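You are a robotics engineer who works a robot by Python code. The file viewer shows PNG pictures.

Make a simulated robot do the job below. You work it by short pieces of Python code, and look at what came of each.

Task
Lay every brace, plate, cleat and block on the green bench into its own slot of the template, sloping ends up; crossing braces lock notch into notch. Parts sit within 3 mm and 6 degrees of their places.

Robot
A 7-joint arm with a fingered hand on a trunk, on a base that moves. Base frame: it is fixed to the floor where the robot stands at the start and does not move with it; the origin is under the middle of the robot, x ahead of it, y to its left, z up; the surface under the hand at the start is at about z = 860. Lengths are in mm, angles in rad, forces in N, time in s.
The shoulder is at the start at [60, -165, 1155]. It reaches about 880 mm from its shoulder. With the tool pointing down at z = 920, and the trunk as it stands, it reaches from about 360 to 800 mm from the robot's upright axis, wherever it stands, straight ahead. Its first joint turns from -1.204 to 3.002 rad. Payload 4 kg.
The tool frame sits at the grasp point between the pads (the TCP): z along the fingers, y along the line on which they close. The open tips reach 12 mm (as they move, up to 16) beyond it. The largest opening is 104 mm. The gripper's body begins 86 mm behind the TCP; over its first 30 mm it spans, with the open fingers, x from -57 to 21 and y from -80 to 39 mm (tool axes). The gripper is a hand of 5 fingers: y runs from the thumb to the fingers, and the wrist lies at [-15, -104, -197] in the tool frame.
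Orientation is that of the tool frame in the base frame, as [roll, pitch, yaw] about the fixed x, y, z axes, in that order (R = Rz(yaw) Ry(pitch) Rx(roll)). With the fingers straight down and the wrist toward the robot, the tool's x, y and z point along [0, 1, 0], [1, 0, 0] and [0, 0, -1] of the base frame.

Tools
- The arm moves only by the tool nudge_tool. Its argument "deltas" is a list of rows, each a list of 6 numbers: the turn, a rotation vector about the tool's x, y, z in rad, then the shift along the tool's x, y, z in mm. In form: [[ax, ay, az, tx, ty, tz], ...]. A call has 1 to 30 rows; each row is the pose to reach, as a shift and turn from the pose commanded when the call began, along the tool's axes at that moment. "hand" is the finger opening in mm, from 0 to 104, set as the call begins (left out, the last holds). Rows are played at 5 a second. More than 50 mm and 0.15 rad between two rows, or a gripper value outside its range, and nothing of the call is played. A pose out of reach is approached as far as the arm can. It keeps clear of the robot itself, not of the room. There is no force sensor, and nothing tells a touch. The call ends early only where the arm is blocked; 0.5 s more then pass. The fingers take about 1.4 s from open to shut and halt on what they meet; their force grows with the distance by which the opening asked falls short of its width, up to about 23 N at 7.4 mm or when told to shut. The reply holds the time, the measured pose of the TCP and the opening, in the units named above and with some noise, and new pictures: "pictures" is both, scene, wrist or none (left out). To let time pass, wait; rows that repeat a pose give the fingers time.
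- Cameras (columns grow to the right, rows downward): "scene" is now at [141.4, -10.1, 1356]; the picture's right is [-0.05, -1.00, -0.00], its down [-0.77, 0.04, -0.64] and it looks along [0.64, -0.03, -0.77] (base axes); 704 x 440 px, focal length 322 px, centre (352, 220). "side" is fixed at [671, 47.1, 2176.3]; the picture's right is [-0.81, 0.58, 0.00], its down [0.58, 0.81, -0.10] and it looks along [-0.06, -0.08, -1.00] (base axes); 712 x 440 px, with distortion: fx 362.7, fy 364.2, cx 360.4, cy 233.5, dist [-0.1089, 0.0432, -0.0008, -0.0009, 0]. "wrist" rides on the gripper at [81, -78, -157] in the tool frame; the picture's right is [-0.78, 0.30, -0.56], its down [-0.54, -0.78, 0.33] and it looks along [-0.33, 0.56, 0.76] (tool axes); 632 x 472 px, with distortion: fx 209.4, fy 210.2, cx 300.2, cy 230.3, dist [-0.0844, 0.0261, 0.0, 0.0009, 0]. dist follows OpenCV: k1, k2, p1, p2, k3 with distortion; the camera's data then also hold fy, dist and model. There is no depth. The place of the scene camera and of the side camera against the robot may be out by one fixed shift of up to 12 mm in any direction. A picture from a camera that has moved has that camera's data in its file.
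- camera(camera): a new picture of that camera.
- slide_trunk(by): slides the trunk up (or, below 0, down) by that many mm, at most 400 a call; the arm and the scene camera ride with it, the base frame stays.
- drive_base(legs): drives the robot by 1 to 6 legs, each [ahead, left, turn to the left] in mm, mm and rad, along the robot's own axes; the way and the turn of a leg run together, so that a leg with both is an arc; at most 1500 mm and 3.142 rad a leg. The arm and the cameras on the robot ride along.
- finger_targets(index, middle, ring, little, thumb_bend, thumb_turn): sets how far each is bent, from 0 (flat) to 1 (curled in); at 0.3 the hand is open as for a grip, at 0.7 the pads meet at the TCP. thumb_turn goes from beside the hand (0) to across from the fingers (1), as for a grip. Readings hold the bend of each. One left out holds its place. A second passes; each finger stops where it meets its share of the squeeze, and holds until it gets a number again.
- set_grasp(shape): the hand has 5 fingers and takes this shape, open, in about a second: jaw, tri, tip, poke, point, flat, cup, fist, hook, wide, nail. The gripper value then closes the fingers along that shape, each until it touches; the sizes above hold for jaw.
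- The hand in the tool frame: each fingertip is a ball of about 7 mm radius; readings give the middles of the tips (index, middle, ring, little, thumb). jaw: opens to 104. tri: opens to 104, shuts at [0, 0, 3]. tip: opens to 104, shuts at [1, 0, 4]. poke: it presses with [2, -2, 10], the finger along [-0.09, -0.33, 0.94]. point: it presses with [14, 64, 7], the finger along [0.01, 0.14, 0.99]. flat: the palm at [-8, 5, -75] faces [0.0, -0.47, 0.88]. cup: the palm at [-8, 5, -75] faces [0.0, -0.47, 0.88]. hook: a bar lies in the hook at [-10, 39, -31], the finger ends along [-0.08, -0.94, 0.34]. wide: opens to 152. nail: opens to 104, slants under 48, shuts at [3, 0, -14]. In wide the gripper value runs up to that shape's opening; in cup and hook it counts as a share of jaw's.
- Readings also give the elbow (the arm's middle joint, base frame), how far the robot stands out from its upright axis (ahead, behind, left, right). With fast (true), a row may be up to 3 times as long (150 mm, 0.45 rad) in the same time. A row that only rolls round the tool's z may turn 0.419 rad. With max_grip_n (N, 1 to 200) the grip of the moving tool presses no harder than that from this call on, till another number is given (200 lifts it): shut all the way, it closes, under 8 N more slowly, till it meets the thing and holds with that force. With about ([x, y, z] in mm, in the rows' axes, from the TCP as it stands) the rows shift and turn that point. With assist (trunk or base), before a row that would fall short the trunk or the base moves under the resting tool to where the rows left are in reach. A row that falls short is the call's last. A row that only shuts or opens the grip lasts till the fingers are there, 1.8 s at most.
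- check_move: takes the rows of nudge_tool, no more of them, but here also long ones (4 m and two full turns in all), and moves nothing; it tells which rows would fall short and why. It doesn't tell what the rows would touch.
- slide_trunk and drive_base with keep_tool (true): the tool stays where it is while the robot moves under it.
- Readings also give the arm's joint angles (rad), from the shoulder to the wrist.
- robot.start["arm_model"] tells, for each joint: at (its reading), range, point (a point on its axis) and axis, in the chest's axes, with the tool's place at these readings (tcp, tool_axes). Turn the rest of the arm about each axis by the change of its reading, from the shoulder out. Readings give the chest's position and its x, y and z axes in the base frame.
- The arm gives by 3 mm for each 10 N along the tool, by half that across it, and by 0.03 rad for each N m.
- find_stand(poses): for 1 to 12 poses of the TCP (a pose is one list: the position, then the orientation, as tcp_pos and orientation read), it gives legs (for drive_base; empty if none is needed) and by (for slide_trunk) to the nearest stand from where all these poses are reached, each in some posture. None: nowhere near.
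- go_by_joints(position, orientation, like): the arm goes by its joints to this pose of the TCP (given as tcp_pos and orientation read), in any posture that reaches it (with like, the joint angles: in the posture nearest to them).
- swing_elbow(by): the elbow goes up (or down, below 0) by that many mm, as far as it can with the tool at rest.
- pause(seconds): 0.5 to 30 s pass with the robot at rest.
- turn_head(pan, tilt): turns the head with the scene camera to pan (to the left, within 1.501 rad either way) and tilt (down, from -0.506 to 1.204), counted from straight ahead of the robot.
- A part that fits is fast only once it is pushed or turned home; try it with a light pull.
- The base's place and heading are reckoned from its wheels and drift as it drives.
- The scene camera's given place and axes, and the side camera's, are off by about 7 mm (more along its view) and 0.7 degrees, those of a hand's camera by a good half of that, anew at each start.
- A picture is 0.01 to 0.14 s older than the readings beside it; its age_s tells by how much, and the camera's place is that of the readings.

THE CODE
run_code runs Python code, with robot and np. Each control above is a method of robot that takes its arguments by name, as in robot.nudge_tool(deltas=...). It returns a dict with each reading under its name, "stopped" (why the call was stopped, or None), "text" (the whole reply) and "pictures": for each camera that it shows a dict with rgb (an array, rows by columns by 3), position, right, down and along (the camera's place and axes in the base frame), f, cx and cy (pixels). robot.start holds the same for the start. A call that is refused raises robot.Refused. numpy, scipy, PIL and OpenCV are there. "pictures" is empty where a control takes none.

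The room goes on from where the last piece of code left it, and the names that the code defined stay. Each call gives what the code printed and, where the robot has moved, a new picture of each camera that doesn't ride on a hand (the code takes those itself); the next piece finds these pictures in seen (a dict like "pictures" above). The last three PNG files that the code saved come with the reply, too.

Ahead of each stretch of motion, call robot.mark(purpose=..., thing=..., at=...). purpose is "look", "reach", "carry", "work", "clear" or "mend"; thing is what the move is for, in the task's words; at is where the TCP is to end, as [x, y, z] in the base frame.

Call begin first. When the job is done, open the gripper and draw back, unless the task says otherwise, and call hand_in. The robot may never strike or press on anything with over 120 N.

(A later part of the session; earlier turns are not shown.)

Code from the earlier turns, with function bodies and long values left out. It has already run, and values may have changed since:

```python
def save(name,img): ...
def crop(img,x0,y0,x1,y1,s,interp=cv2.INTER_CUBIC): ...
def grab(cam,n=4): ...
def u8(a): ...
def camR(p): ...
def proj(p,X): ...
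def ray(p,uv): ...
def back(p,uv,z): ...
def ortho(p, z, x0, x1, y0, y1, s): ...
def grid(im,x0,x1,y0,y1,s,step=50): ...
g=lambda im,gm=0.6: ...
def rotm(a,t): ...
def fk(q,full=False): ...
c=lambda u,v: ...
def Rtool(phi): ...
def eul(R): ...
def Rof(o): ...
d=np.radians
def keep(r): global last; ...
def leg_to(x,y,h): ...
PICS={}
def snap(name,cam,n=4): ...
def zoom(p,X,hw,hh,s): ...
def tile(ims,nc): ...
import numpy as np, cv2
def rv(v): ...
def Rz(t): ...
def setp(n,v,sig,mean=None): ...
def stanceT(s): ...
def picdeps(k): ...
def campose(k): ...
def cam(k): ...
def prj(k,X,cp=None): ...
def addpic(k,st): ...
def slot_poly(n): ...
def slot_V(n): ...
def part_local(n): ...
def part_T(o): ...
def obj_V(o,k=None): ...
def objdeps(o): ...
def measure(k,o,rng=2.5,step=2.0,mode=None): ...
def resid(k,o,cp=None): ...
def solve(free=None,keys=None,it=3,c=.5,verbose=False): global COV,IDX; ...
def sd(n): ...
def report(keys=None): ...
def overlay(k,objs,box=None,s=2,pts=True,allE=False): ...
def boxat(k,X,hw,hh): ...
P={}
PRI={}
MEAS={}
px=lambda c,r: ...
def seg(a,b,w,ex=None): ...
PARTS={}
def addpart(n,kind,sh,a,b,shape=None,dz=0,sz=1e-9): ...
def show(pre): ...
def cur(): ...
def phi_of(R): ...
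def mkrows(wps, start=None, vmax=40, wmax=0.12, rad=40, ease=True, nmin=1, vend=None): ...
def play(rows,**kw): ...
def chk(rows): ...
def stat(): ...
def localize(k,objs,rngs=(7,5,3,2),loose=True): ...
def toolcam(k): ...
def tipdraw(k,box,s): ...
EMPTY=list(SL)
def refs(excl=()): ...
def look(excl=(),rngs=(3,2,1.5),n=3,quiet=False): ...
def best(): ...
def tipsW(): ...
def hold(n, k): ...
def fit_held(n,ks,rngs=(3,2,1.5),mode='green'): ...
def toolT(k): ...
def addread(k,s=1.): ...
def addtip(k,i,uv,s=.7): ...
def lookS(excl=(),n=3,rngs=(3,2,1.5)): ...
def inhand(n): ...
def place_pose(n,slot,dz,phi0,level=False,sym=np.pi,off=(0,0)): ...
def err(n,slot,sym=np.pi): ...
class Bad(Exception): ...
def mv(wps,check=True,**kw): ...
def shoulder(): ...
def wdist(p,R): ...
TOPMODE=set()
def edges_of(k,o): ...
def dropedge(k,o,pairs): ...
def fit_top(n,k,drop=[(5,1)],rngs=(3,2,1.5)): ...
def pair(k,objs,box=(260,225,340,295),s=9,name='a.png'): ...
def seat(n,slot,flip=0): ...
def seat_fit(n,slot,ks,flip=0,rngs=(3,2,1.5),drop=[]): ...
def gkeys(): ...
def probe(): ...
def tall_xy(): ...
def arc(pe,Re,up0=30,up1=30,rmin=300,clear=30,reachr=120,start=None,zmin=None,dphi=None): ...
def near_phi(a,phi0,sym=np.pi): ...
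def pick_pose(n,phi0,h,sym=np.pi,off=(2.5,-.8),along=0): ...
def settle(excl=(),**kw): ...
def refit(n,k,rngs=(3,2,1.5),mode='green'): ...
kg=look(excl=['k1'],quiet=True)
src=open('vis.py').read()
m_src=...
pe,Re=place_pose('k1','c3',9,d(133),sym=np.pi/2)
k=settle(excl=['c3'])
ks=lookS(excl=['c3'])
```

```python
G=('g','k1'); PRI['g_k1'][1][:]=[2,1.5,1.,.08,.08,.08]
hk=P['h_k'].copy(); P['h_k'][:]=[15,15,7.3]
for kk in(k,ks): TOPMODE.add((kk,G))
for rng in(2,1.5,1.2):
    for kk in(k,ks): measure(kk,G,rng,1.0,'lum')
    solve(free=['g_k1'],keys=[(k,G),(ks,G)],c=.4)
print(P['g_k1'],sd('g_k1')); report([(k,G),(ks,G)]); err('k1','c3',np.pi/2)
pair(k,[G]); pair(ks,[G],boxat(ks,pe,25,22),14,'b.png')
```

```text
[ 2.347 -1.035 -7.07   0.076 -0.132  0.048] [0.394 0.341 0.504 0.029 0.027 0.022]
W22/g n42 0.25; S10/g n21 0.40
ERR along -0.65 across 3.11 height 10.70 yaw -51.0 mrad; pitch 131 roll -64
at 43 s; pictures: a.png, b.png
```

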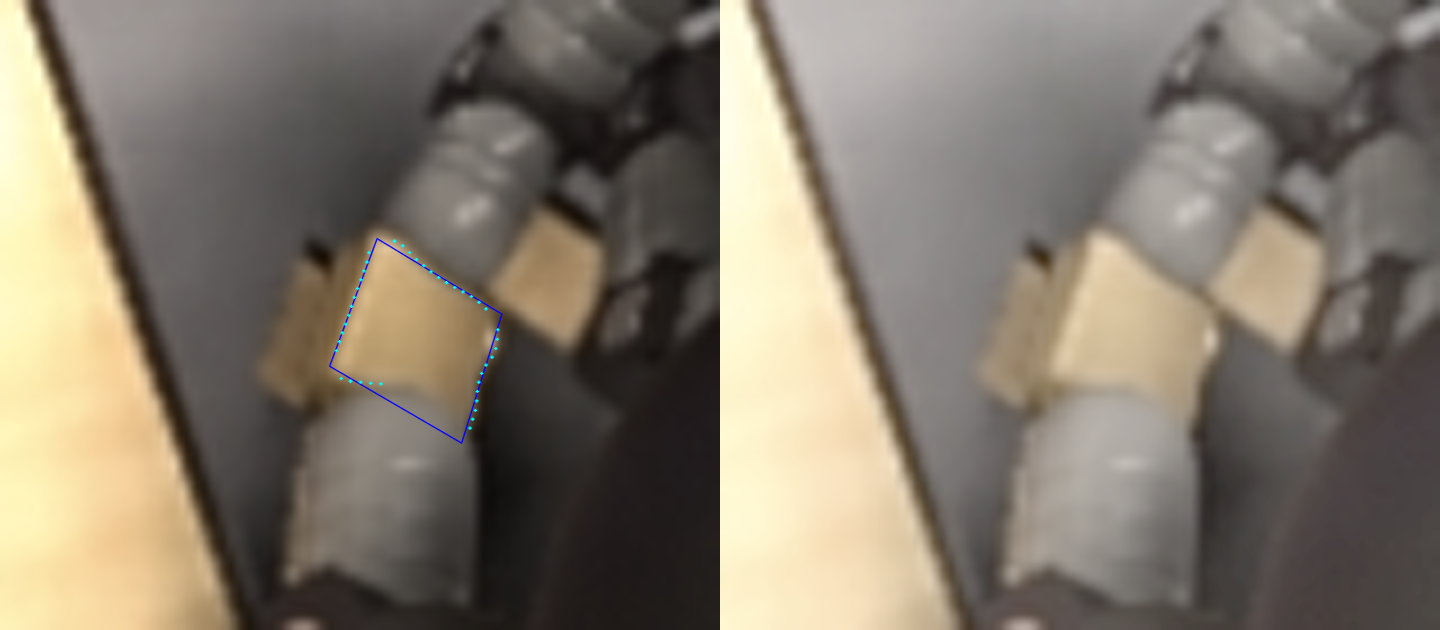

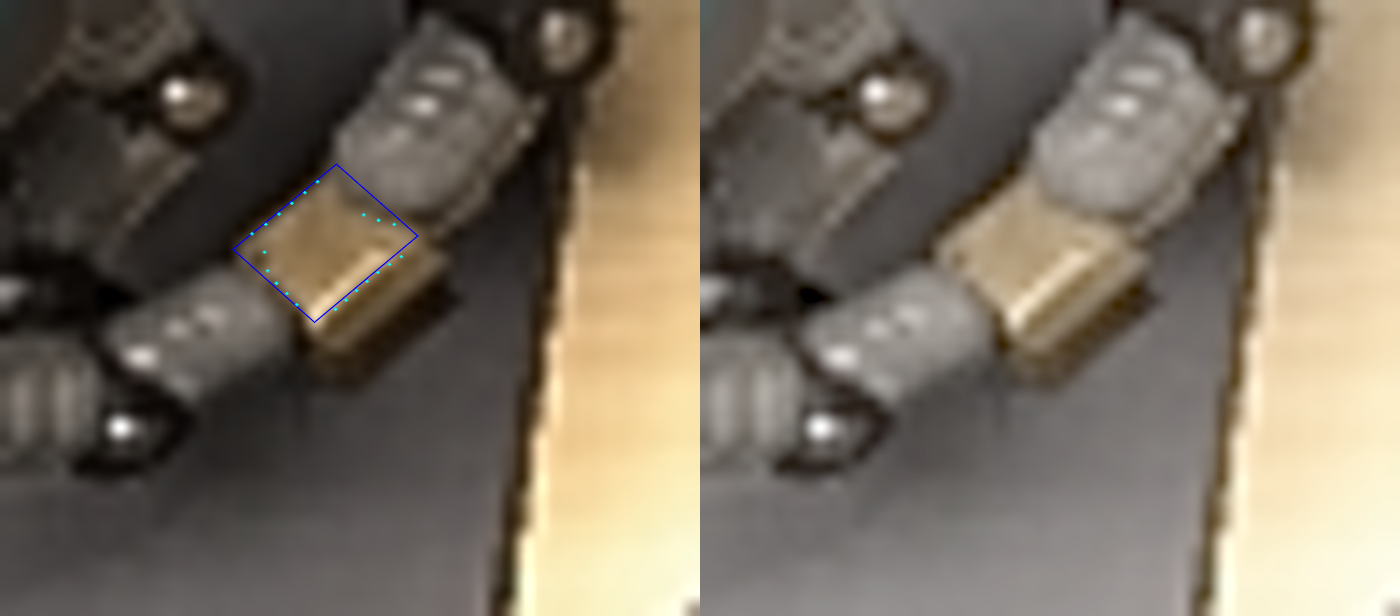

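```python
P['h_k'][:]=[15.5,15.5,7.4]; PRI['h_k'][0][:]=P['h_k']
P['g_k1'][:]=[2.9,-.9,-7.1,0,0,0.015]
pe,Re=place_pose('k1','c3',5.5,d(133),sym=np.pi/2)
mv([(pe,Re)],vmax=4); stat(); k=settle(excl=['c3']); ks=lookS(excl=['c3']); err('k1','c3',np.pi/2)
pair(k,[('g','k1'),('s','c3')]); pair(ks,[('g','k1'),('s','c3')],boxat(ks,pe,25,22),14,'b.png')
```

```text
t 43.6 tcp [627.7 472.8 879.7] phi 134.45 zaxis [ 0.001 -0.003] open 11.5 q [ 1.48  0.26 -1.67  1.15  2.15 -1.17 -1.27] elbow [590.0, 119.5, 1127.7]
  tips [[4.1, 12.1, -14.4], [-8.4, -3.2, -56.6], [-24.7, -4.5, -63.7], [-36.3, -6.1, -69.2], [1.8, -13.9, -15.1]]
W23 corr [ 0.45 -2.47 -0.34] [1.8 0.  1.8] sd [0.02 0.02 0.04] W23/s n1201 0.16
ERR along -0.23 across 0.44 height 6.58 yaw 5.9 mrad; pitch -6 roll 0
at 44 s; pictures: scene, side, a.png, b.png
```

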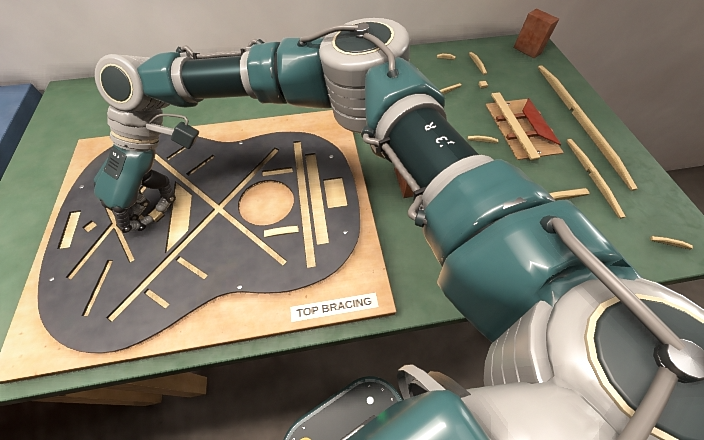

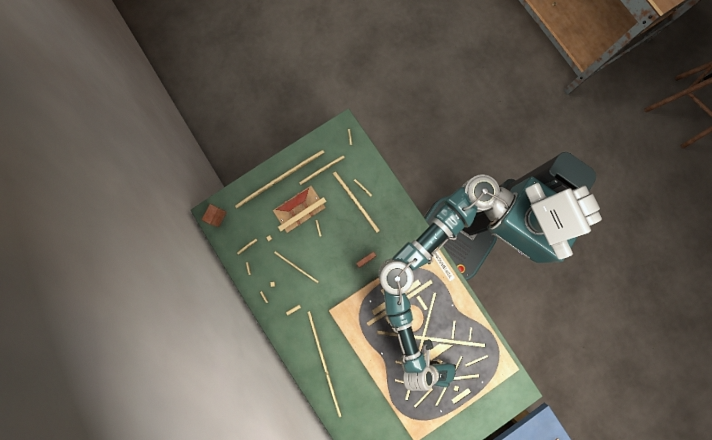

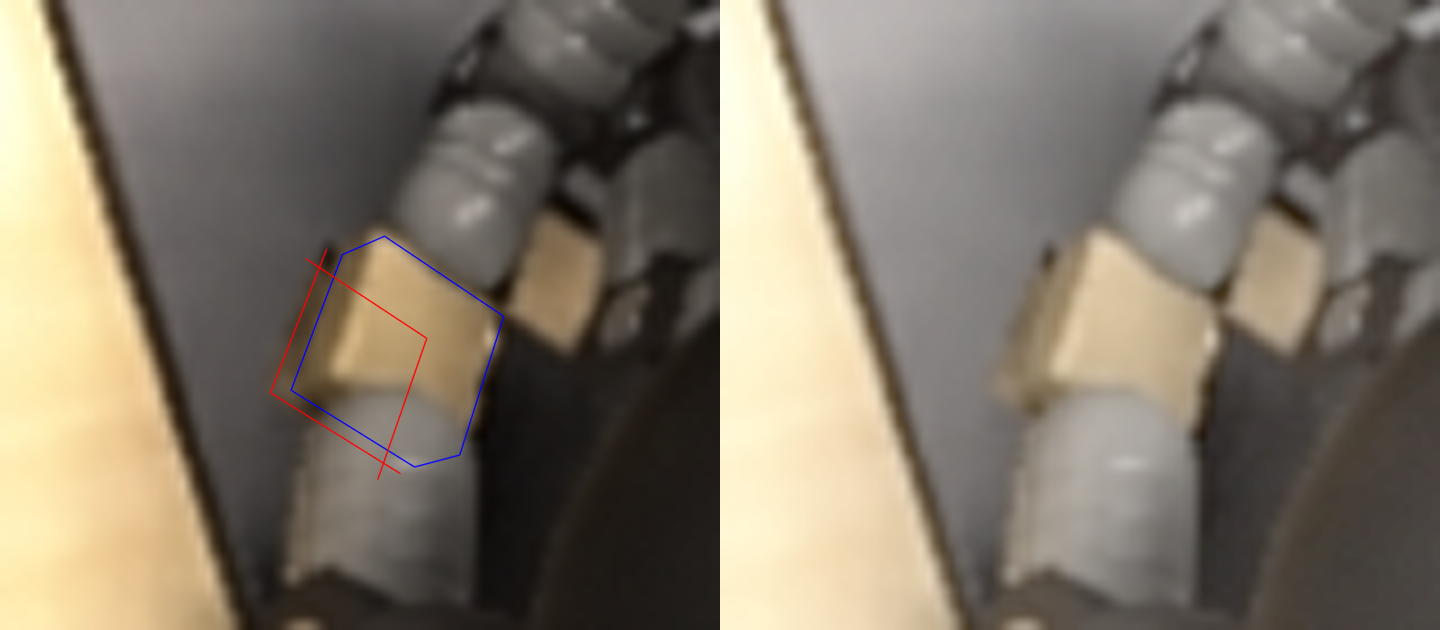

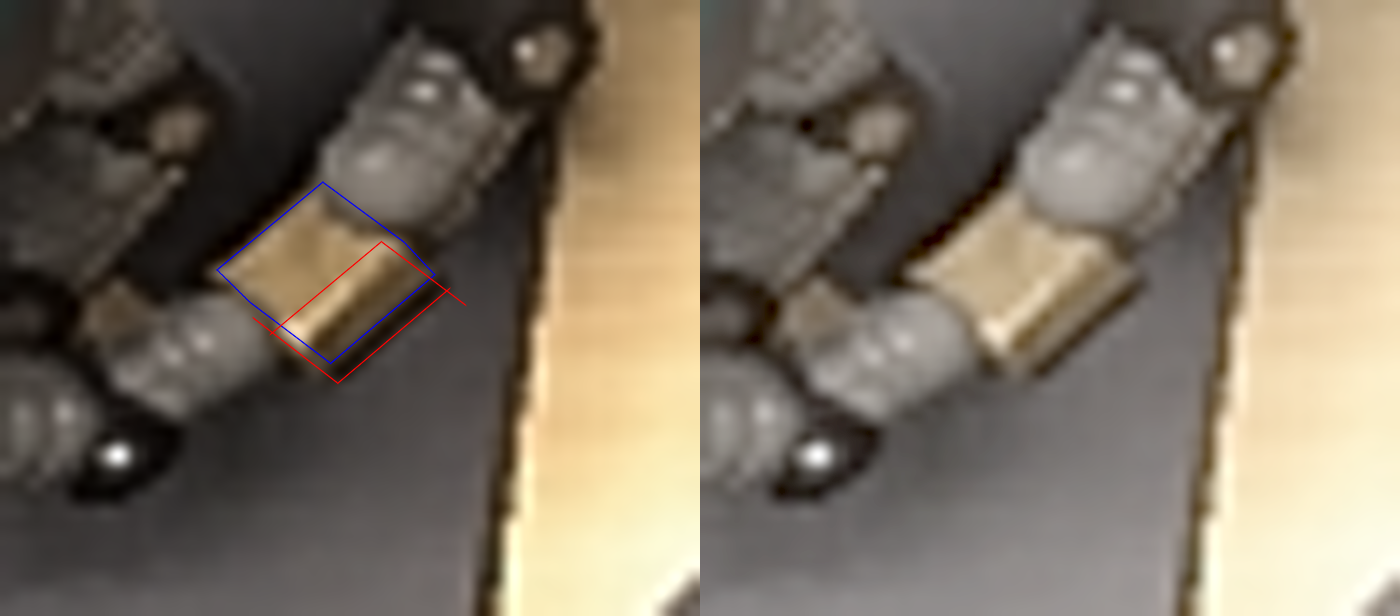

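```python
P['g_k1'][:2]+=[.3,.15]
pe,Re=place_pose('k1','c3',4.2,d(133),sym=np.pi/2)
mv([(pe,Re)],vmax=4); k=settle(excl=['c3']); err('k1','c3',np.pi/2)
robot.mark(purpose='clear',thing='near cleat',at=list(pe+[0,0,35]))
play([[0,0,0,0,0,0]],hand=21); stat(); k1_=look(excl=['c3'],quiet=True)
pair(k1_,[seat('k1','c3'),('s','c3')],name='b.png')
```

```text
W24 corr [-0.64 -3.1   0.95] [2.1 0.3 1.3] sd [0.02 0.02 0.04] W24/s n1154 0.16
ERR along -0.13 across -0.44 height 5.87 yaw -2.5 mrad; pitch -6 roll 5
t 46.1 tcp [626.2 473.7 878.1] phi 134.05 zaxis [ 0.    -0.001] open 22.1 q [ 1.48  0.26 -1.67  1.15  2.15 -1.16 -1.27] elbow [586.6, 119.2, 1126.0]
  tips [[3.6, 15.9, -15.6], [-8.4, -3.2, -56.6], [-24.7, -4.5, -63.7], [-36.3, -6.1, -69.2], [3.3, -19.2, -15.4]]
at 46 s; pictures: scene, side, b.png
```

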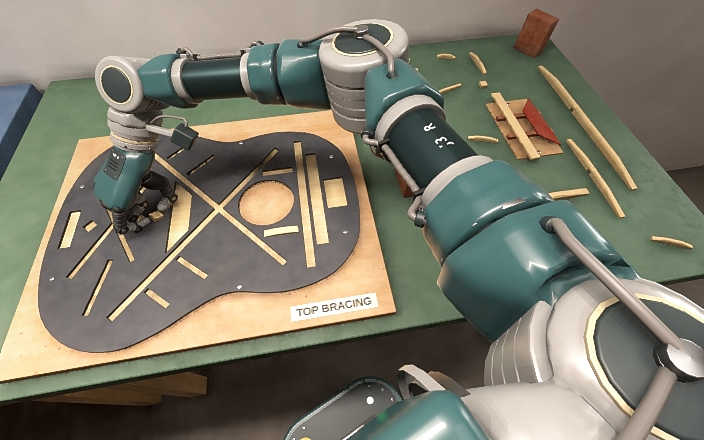

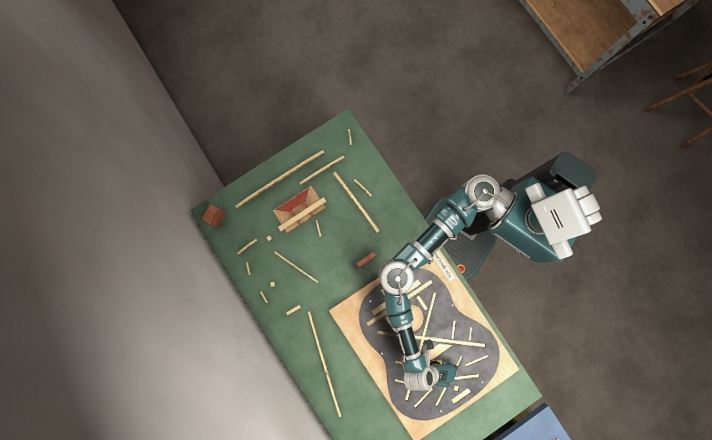

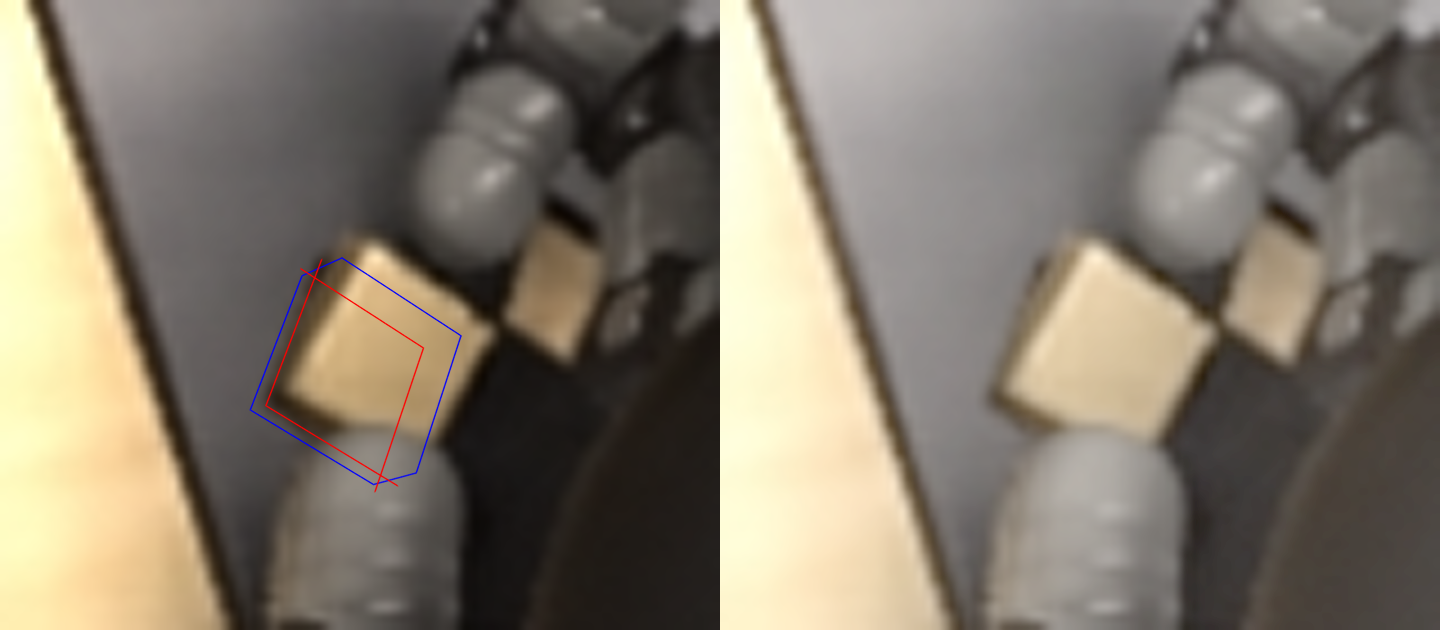

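```python
k=settle(excl=['c3']); ks=lookS(excl=['c3'])
O=seat('k1','c3'); PRI['o_k1@s'][1][:]=[2,2,.1,3,.4,.4]; P['o_k1@s'][3]+=2.3; P['o_k1@s'][4]=-.28
for rng in(3,2,1.5,1.2):
    for kk in(k,ks): TOPMODE.add((kk,O)); measure(kk,O,rng,1.,'lum')
    solve(free=['o_k1@s'],keys=[(k,O),(ks,O)],c=.4)
a=P['o_k1@s']-PRI['o_k1@s'][0]; print(Rz(P['s_c3'][2]).T@np.r_[a[:2],0],a,sd('o_k1@s'))
pair(k,[O,('s','c3')]); pair(ks,[O,('s','c3')],boxat(ks,pe,25,22),14,'b.png')
```

```text
W26 corr [ 0.87 -2.18 -0.44] [ 1.5 -0.2  2. ] sd [0.02 0.02 0.04] W26/s n1120 0.15
[-0.31  -3.177  0.   ] [-1.946  2.531 -0.007  3.953 -0.423  0.104] [0.309 0.493 0.024 0.448 0.056 0.027]
at 47 s; pictures: scene, side, a.png, b.png
```

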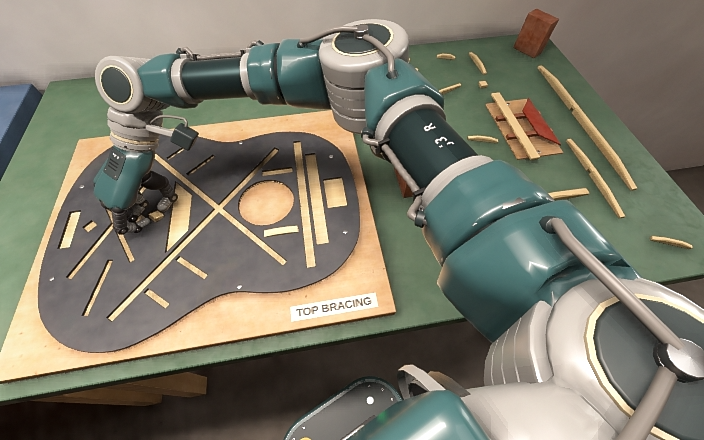

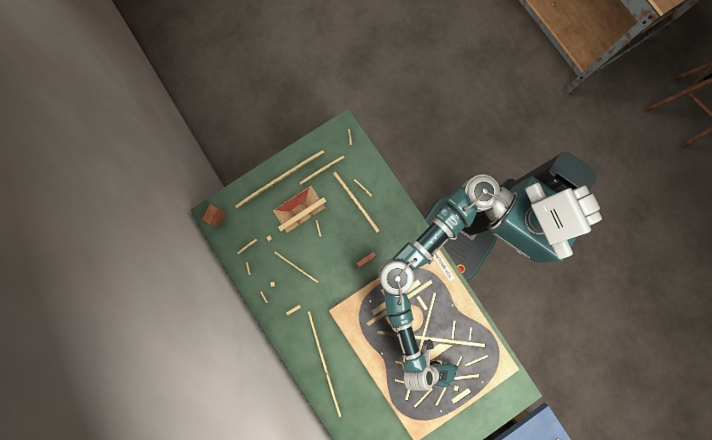

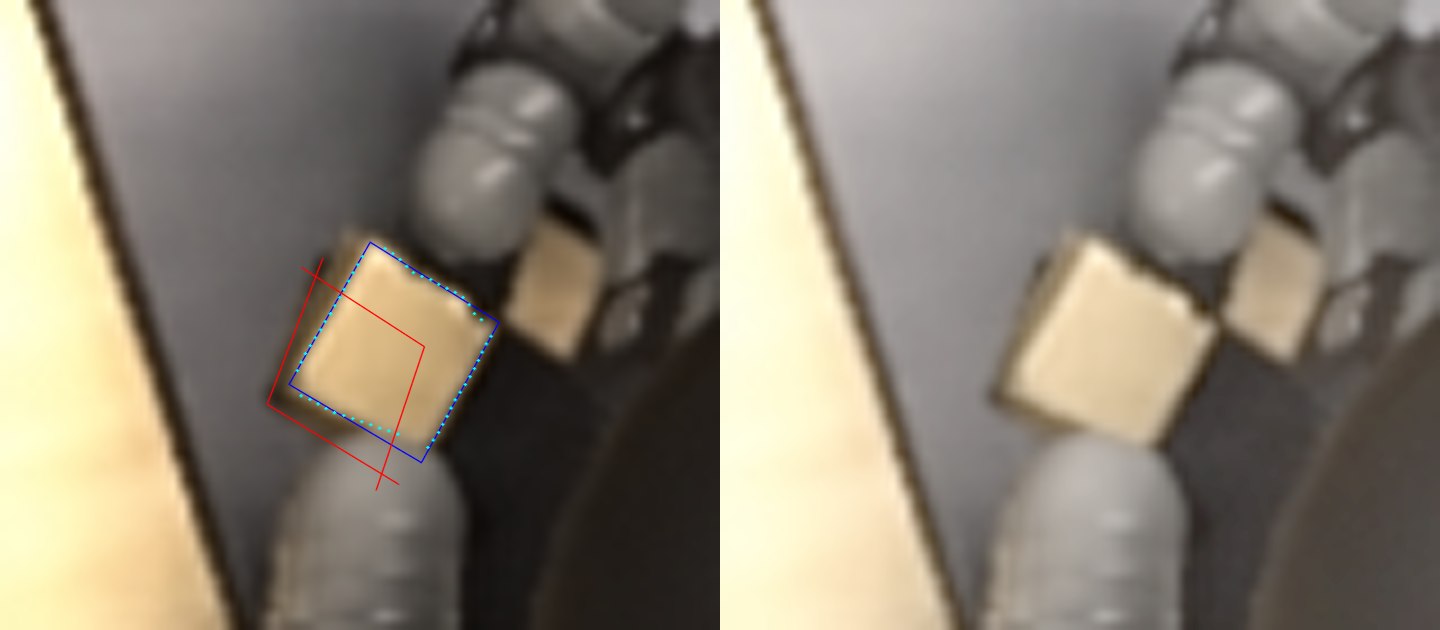

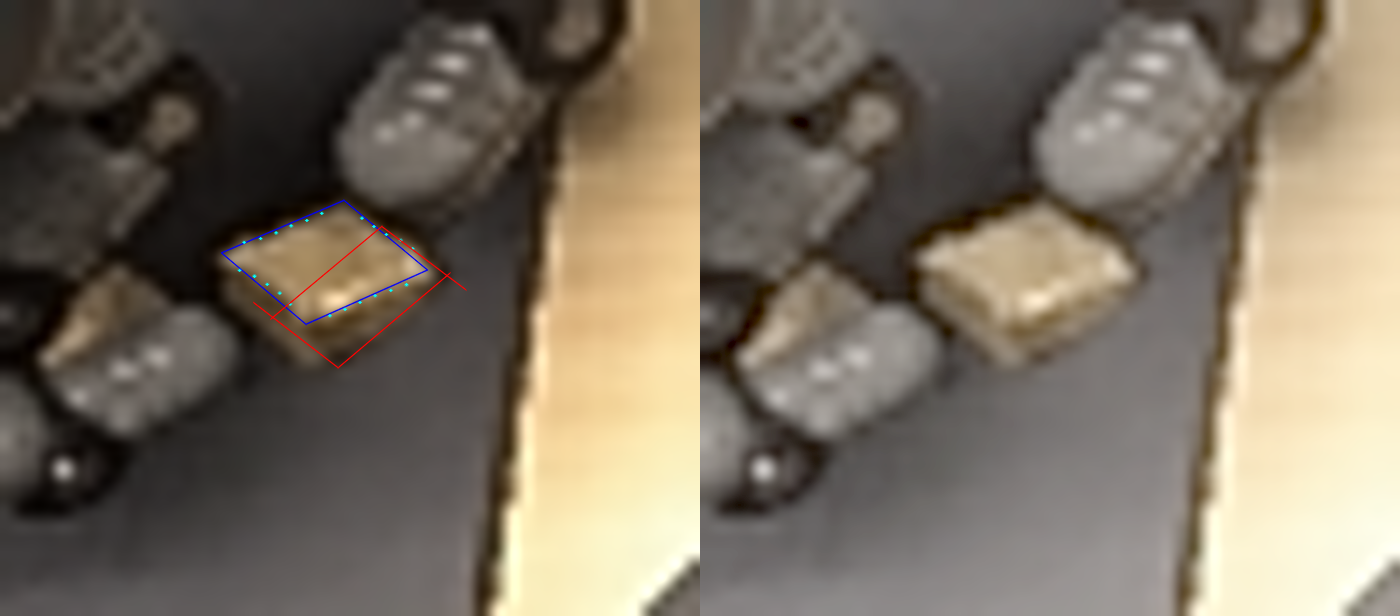

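```python
robot.mark(purpose='mend',thing='near cleat',at=list(best()[0]-6*best()[1][:,1]))
play([[0,0,0,0,-2,-.3],[0,0,0,0,-4,-.3],[0,0,0,0,-5.3,-.3],[0,0,0,0,-6.3,-.3]]); stat()
k=settle(excl=['c3']); ks=lookS(excl=['c3']); O=seat('k1','c3')
for kk in(k,ks): TOPMODE.add((kk,O))
pair(k,[O,('s','c3')]); pair(ks,[O,('s','c3')],boxat(ks,pe,25,22),14,'b.png')
```

```text
t 47.8 tcp [630.6 468.9 879. ] phi 133.93 zaxis [-0.002 -0.002] open 21.5 q [ 1.47  0.26 -1.67  1.14  2.15 -1.18 -1.28] elbow [589.0, 116.1, 1127.4]
  tips [[3.8, 16.9, -13.3], [-7.9, -4.1, -47.2], [-25.1, -7.0, -57.3], [-36.1, -8.3, -62.2], [2.6, -17.1, -14.8]]
W27 corr [-0.24 -2.41  0.09] [4.2 0.8 0.3] sd [0.02 0.02 0.04] W27/s n1175 0.15
at 48 s; pictures: scene, side, a.png, b.png
```

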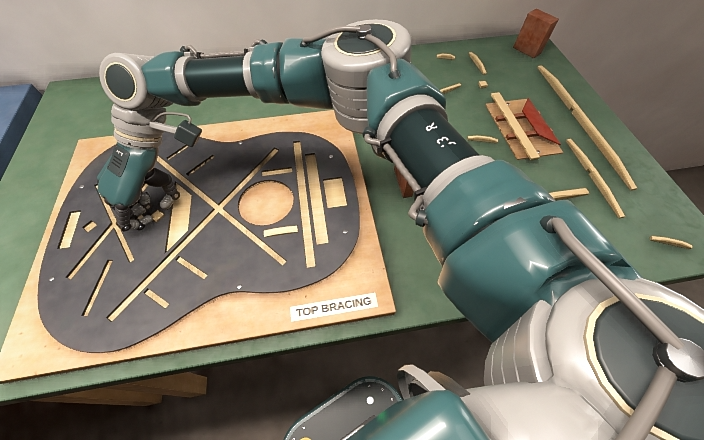

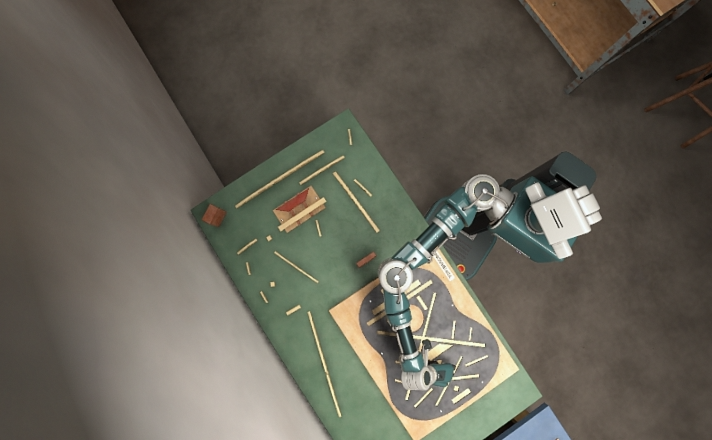

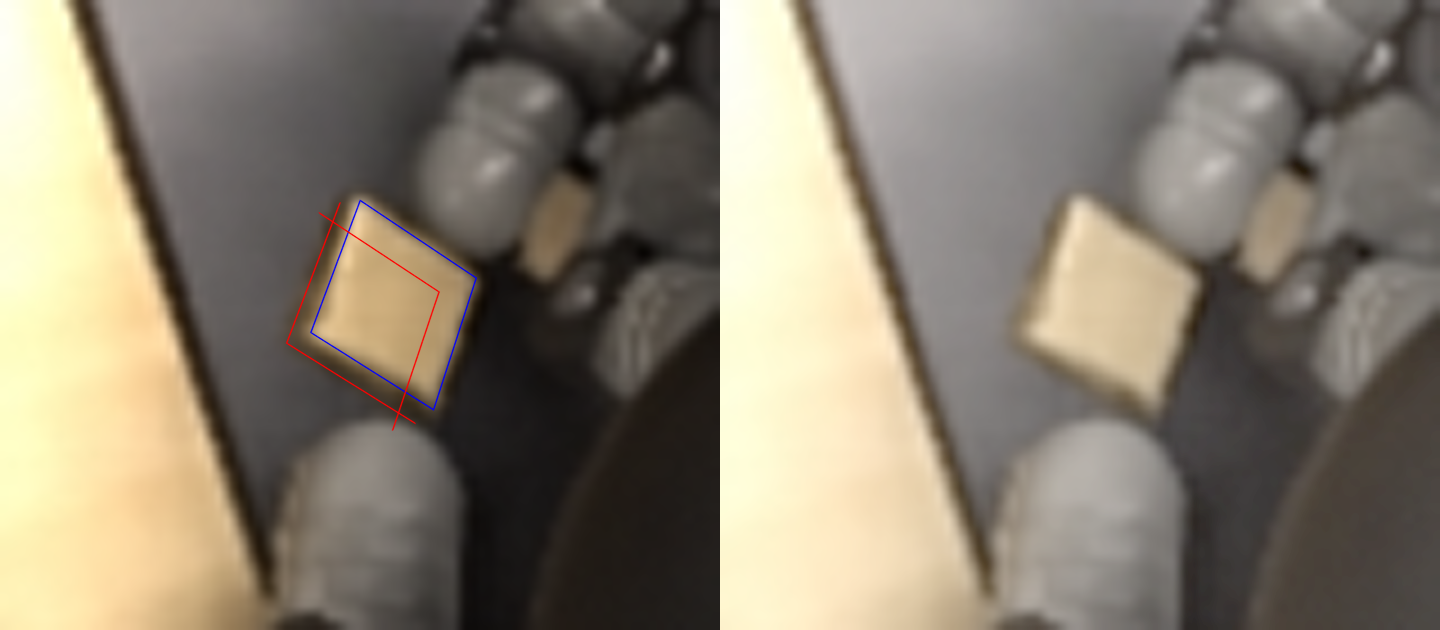

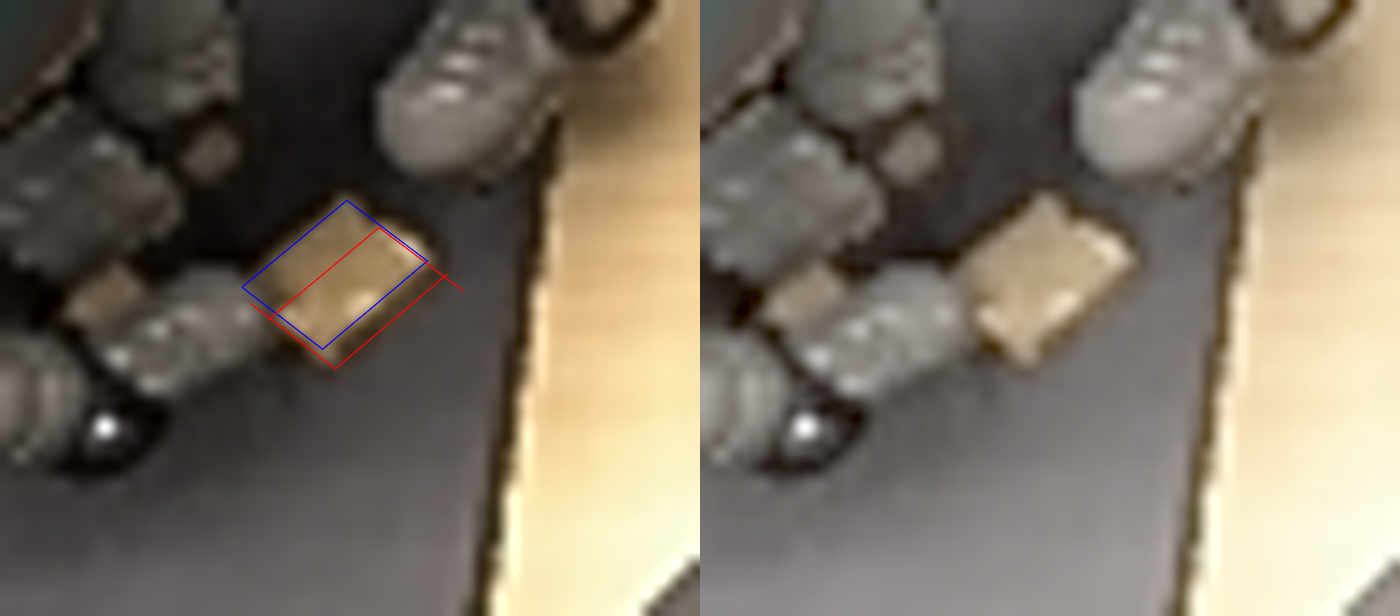

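```python
EMPTY.remove('c3')
m_src2=m_src.replace("pr=smp((p['chr'] if mode=='green' else p['lum']).astype(np.float32))","pr=smp((p['chr'] if mode=='green' else (p['rgb'][...,0]-1.6*p['rgb'][...,1]) if mode=='red' else (p['rgb'][...,0]-p['rgb'][...,2]) if mode=='yel' else p['lum']).astype(np.float32))")
m_src2=m_src2.replace("        else: ok=","        elif mode=='red': ok=(g[a,gi]>8)&(ci[:,0]>1.5*ci[:,1])&(co[:,0]<1.5*co[:,1])\n        elif mode=='yel': ok=(g[a,gi]>5)&(ci[:,0]>ci[:,2]+18)&(np.abs(co[:,0]-co[:,2])<14)\n        else: ok=")
exec(m_src2)
Op,Ob=('p','pops'),('p','bridge')
P['o_pops'][:4]=[723,-244,-.04,12]; P['o_bridge'][:4]=[720,-296,-.04,12]; PRI['o_pops'][0][:]=P['o_pops']; PRI['o_bridge'][0][:]=P['o_bridge']
P['h_pops'][:]=[199.5,18.5,3.5]; P['h_bridge'][:]=[146,31.5,3,73]
for n in('pops','bridge'): PRI['h_'+n][0][:]=P['h_'+n]
kk_=['S0','W0','W1','W2','S3','W3','W8','S1']
for rng in(3,2,1.5,1.5):
    for k_ in kk_:
        TOPMODE.add((k_,Op)); measure(k_,Op,rng,1.5,'lum'); measure(k_,Ob,rng,1.5,'red')
    solve(free=['o_pops','o_bridge','h_pops','h_bridge'],keys=[(k_,o_) for k_ in kk_ for o_ in(Op,Ob)],c=max(.4,rng/4))
show(('o_pops','o_bridge','h_pops','h_bridge')); report([(k_,o_) for k_ in kk_ for o_ in(Op,Ob)])
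save('a.png',tile([overlay(k_,[Op,Ob],boxat(k_,[725,-265,875],58,58),4) for k_ in('S0','W0','W1','S3','W3','W8')],3))
```

```text
o_pops [ 721.827 -248.101   -0.035   13.265    0.       0.   ] +- [0.17 0.08 0.   2.68 0.   0.  ]
h_pops [200.574  19.681   3.816] +- [0.33 0.08 2.68]
o_bridge [ 719.479 -301.446   -0.035   12.102    0.       0.   ] +- [0.2  0.14 0.   0.22 0.   0.  ]
h_bridge [149.779  32.813   2.71   74.353] +- [0.84 0.29 0.27 0.66]
S0/p n137 0.17; W0/p n166 0.18; W1/p n252 0.18; W2/p n253 0.19; S3/p n176 0.17; W3/p n185 0.15; W8/p n209 0.17; S1/p n67 0.18
at 48 s; pictures: a.png
```

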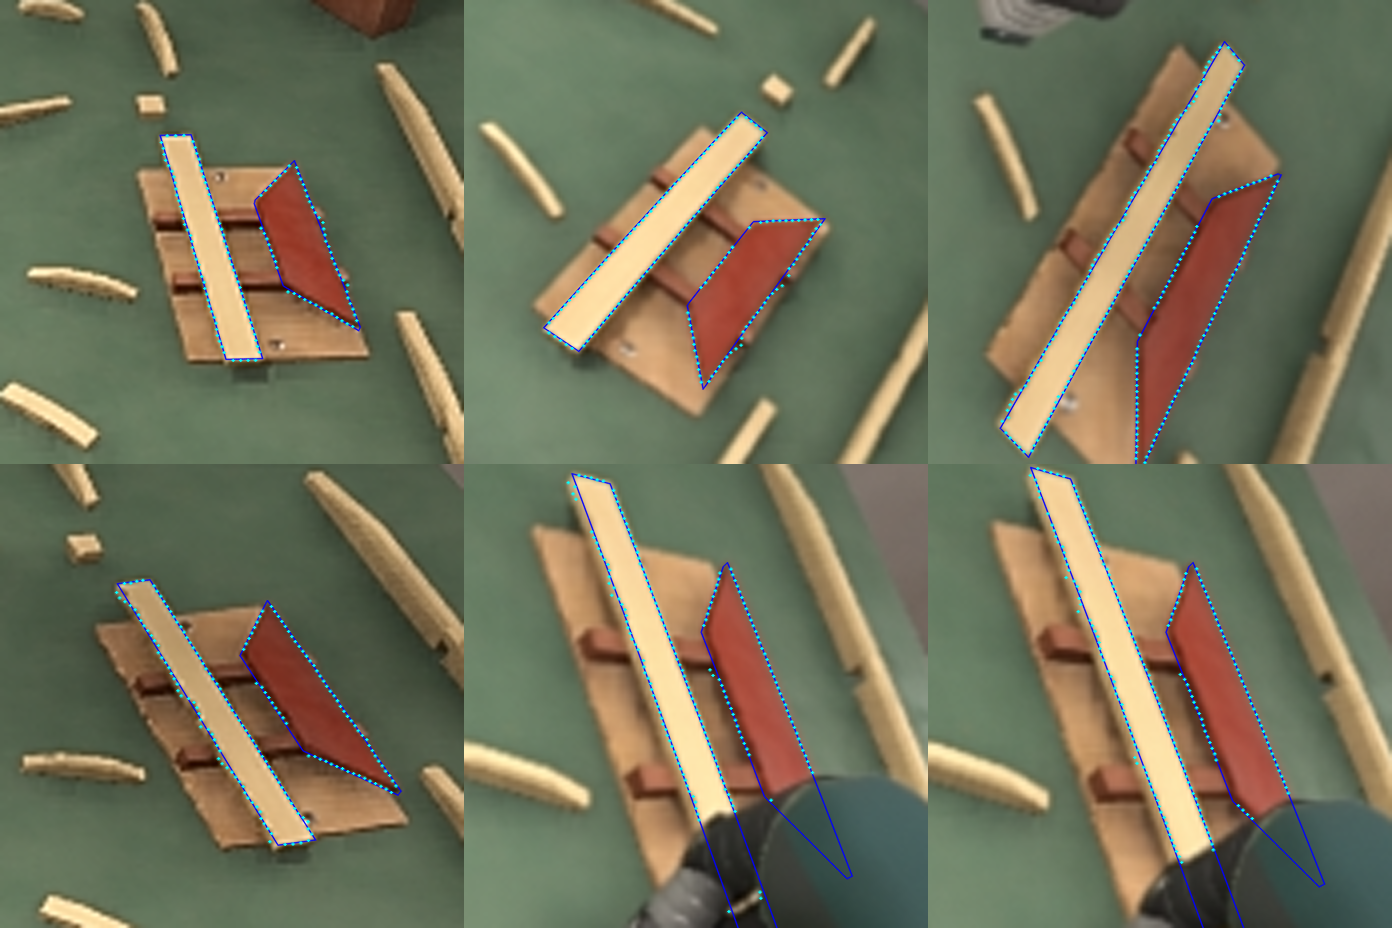

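```python
P['o_pops'][3]=12.05; P['h_pops'][:]=[199.6,18.8,5.0]; P['h_bridge'][:]=[148,31.9,2.8,73.6]
for n in('pops','bridge'): PRI['h_'+n][0][:]=P['h_'+n]; PRI['o_'+n][0][:]=P['o_'+n]; PRI['o_'+n][1][3]=.3
for q in list(MEAS):
    if q[1] in(Op,Ob): MEAS.pop(q)
robot.mark(purpose='clear',thing='near cleat',at=list(best()[0]+[0,0,50]))
play([[0,0,0,0,1,-3],[0,0,0,0,2,-12],[0,0,0,0,2,-28],[0,0,0,0,2,-43],[0,0,0,0,2,-50]]); stat()
robot.mark(purpose='reach',thing='near side brace',at=[*P['o_tone1'][:2],872])
keep(robot.set_grasp(shape='tri')); stat()
k=look(); O=seat_fit('k1','c3',[k]); pair(k,[O],boxat(k,[*P['s_c3'][:2],884],40,35))
pe,Re=pick_pose('tone1',d(10),26,off=(0,0)); rows=mkrows(arc(pe,Re,up0=0,up1=20),start=best()); print(len(rows),chk(rows))
```

```text
t 49.8 tcp [629.3 469.6 927.3] phi 133.93 zaxis [-0.001 -0.003] open 22.0 q [ 1.53  0.28 -1.63  1.18  2.16 -1.22 -1.22] elbow [590.5, 112.3, 1150.2]
  tips [[3.4, 17.7, -13.8], [-7.9, -4.1, -47.2], [-25.1, -7.0, -57.3], [-36.1, -8.3, -62.2], [3.2, -17.9, -15.7]]
t 50.7 tcp [629.3 469.7 927.5] phi 133.87 zaxis [ 0.001 -0.003] open 92.4 q [ 1.53  0.28 -1.63  1.18  2.16 -1.22 -1.22] elbow [590.5, 112.3, 1150.2]
  tips [[8.0, 59.0, 2.8], [-8.8, 48.7, 4.0], [-25.1, -7.0, -57.3], [-36.1, -8.3, -62.2], [0.6, -56.9, 2.2]]
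W28 corr [ 0.24 -2.73  0.32] [2.6 0.6 0.8] sd [0.03 0.03 0.05] W28/s n1189 0.16
SEAT k1 along 0.43 across 0.37 dz 1.78 yaw -9 roll -56 pitch 39 sd [0.319 1.282 0.023 1.865 0.042 0.043]
26 every row is in reach
fingertips at the last pose, as now bent (base frame): [[537.0, -177.0, 886.0], [541.0, -193.0, 885.0], [479.0, -222.0, 945.0], [480.0, -233.0, 951.0], [424.0, -208.0, 887.0]]
at 52 s; pictures: scene, side, a.png
```

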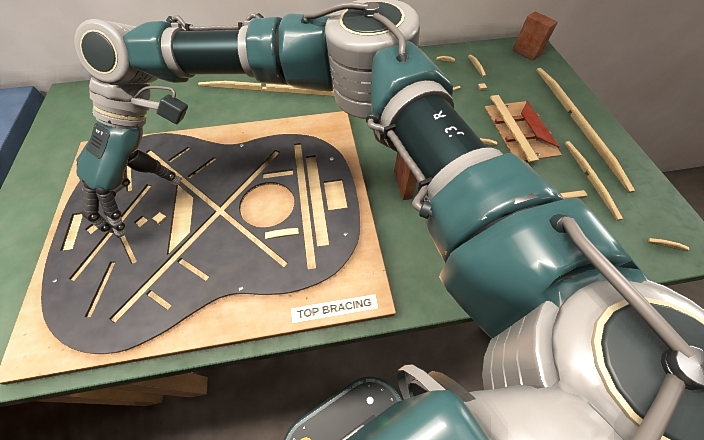

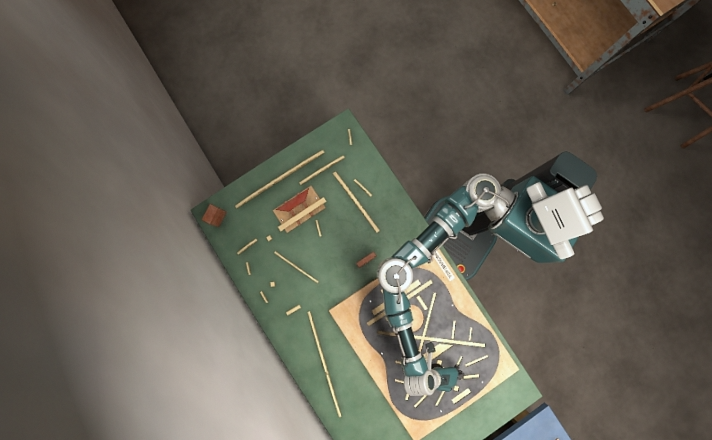

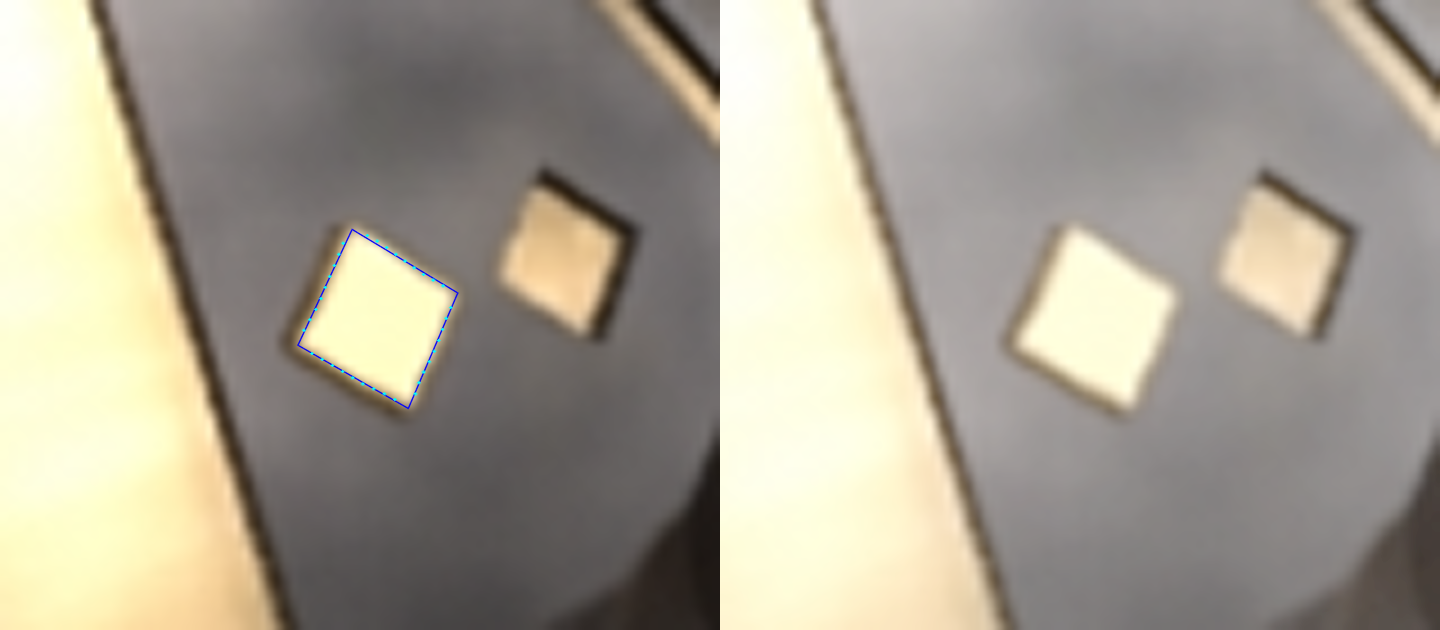

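```python
mv(arc(pe,Re,up0=0,up1=20),hand=20); stat(); k=settle(excl=['tone1']); refit('tone1',k); print('off',best()[0]-pe)
pair(k,[('p','tone1')],(230,210,350,320),6); save('b.png',tipdraw(k,(255,215,355,315),8))
```

```text
t 60.4 tcp [ 482.  -199.   889.9] phi 10.68 zaxis [ 0.004 -0.004] open 19.8 q [ 1.51  2.53 -1.85  2.22  1.54 -0.65 -0.21] elbow [73.2, -222.2, 1179.2]
  tips [[9.1, 16.6, 4.2], [-9.2, 17.5, 4.8], [-24.3, -7.1, -54.3], [-36.1, -8.3, -62.2], [-0.3, -18.2, 3.5]]
W29 corr [-0.34 -0.9   0.01] [ 1.5 -0.9  0.4] sd [0.08 0.12 0.09] W29/p n577 0.20
refit tone1 [-0.429 -0.35  -0.009  0.     0.     0.   ] W29/p n64 0.16
off [-1.907  1.997  2.973]
at 61 s; pictures: scene, side, a.png, b.png
```

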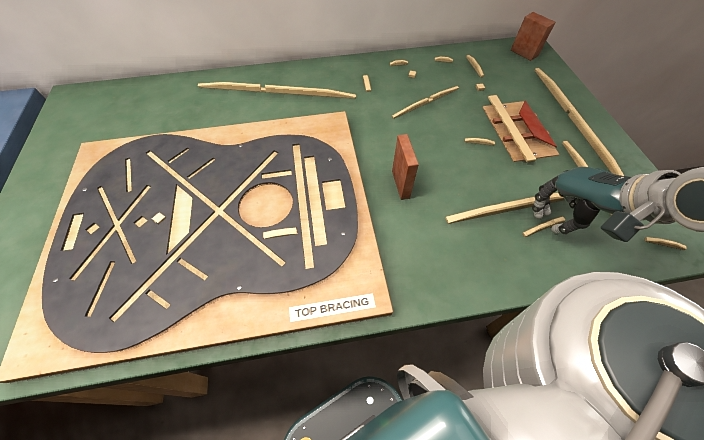

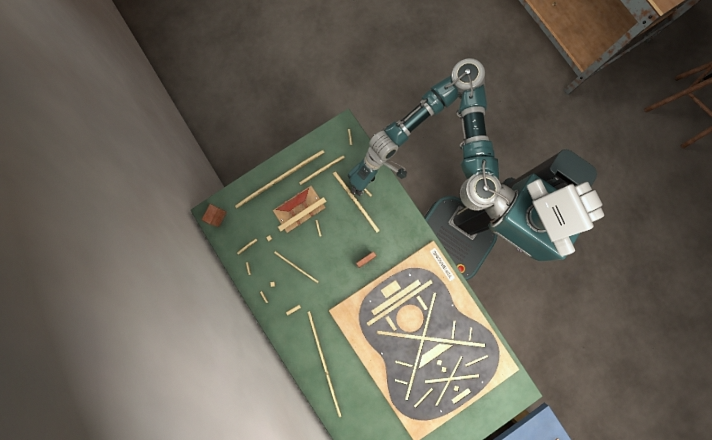

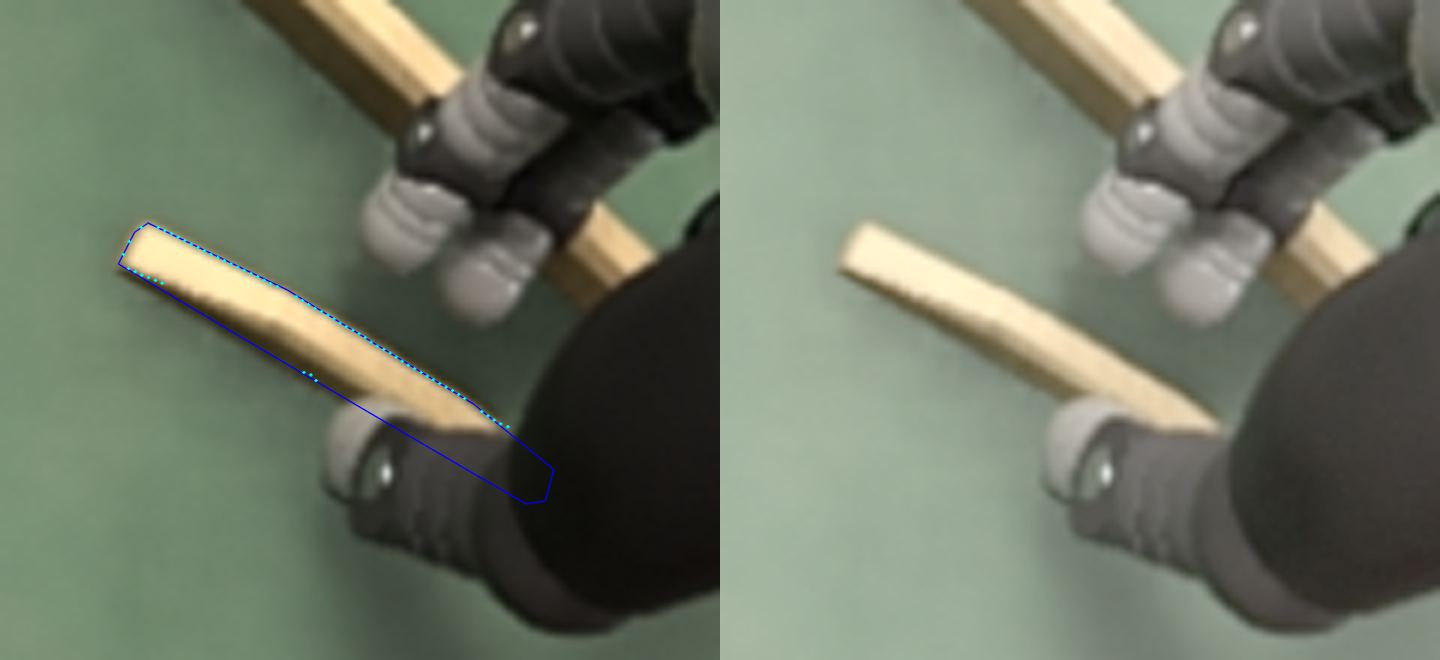

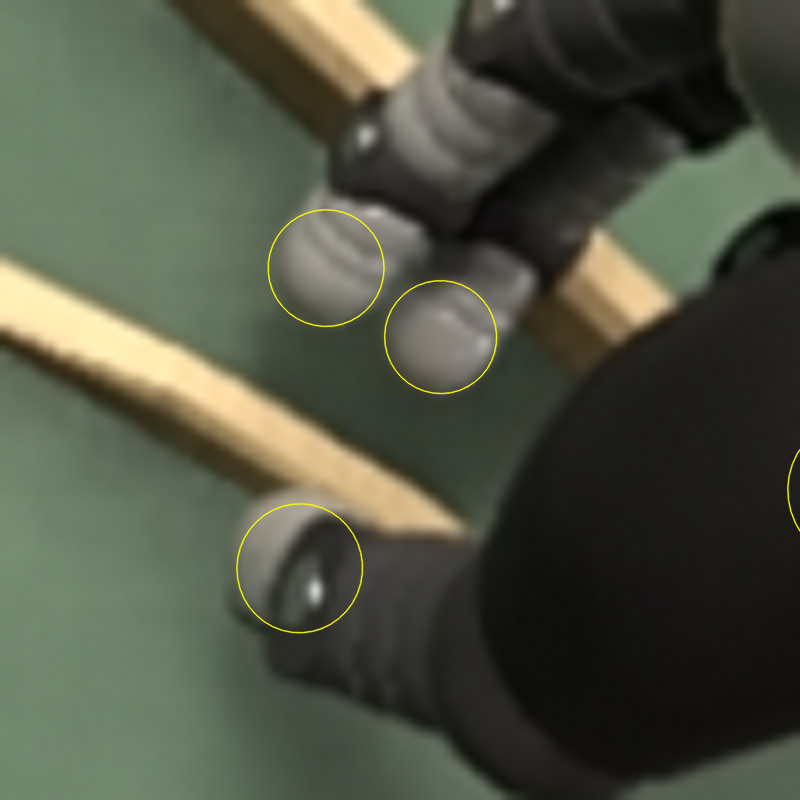

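```python
def sideview(k,n,zr=(-4,24),s=10,xr=None):
    R,t=part_T(n); a=P['h_'+PARTS[n.split('@')[0]][1]]; pos=campose(k)[1]; sg=np.sign((R.T@(pos-t))[1]); xr=xr or(-a[0]/2-5,a[0]/2+5)
    xs=np.arange(xr[0],xr[1],1/s); zs=np.arange(zr[1],zr[0],-1/s); X,Z=np.meshgrid(xs,zs)
    uv=prj(k,np.stack([X,np.full_like(X,sg*a[1]/2),Z],-1)@R.T+t).astype(np.float32)
    im=u8(255*(np.clip(cv2.remap(PICS[k]['rgb'].astype(np.float32),uv[...,0],uv[...,1],cv2.INTER_CUBIC),0,255)/255)**.7)
    for z in range(0,int(zr[1]),2):
        r=int((zr[1]-z)*s)
        for c in range(0,im.shape[1],100): cv2.line(im,(c,r),(c+(16 if z%10==0 else 6),r),(0,0,255),1)
    return im
def vst(ims):
    w=max(i.shape[1] for i in ims); return np.vstack([np.pad(i,((0,4),(0,w-i.shape[1]),(0,0))) for i in ims])
save('a.png',vst([sideview(k,'tone1'),sideview(k,'T',xr=(-60,60)),sideview('W5','f1'),sideview('W5','xa',xr=(-50,70))]))
```

```text
at 61 s; pictures: a.png
```

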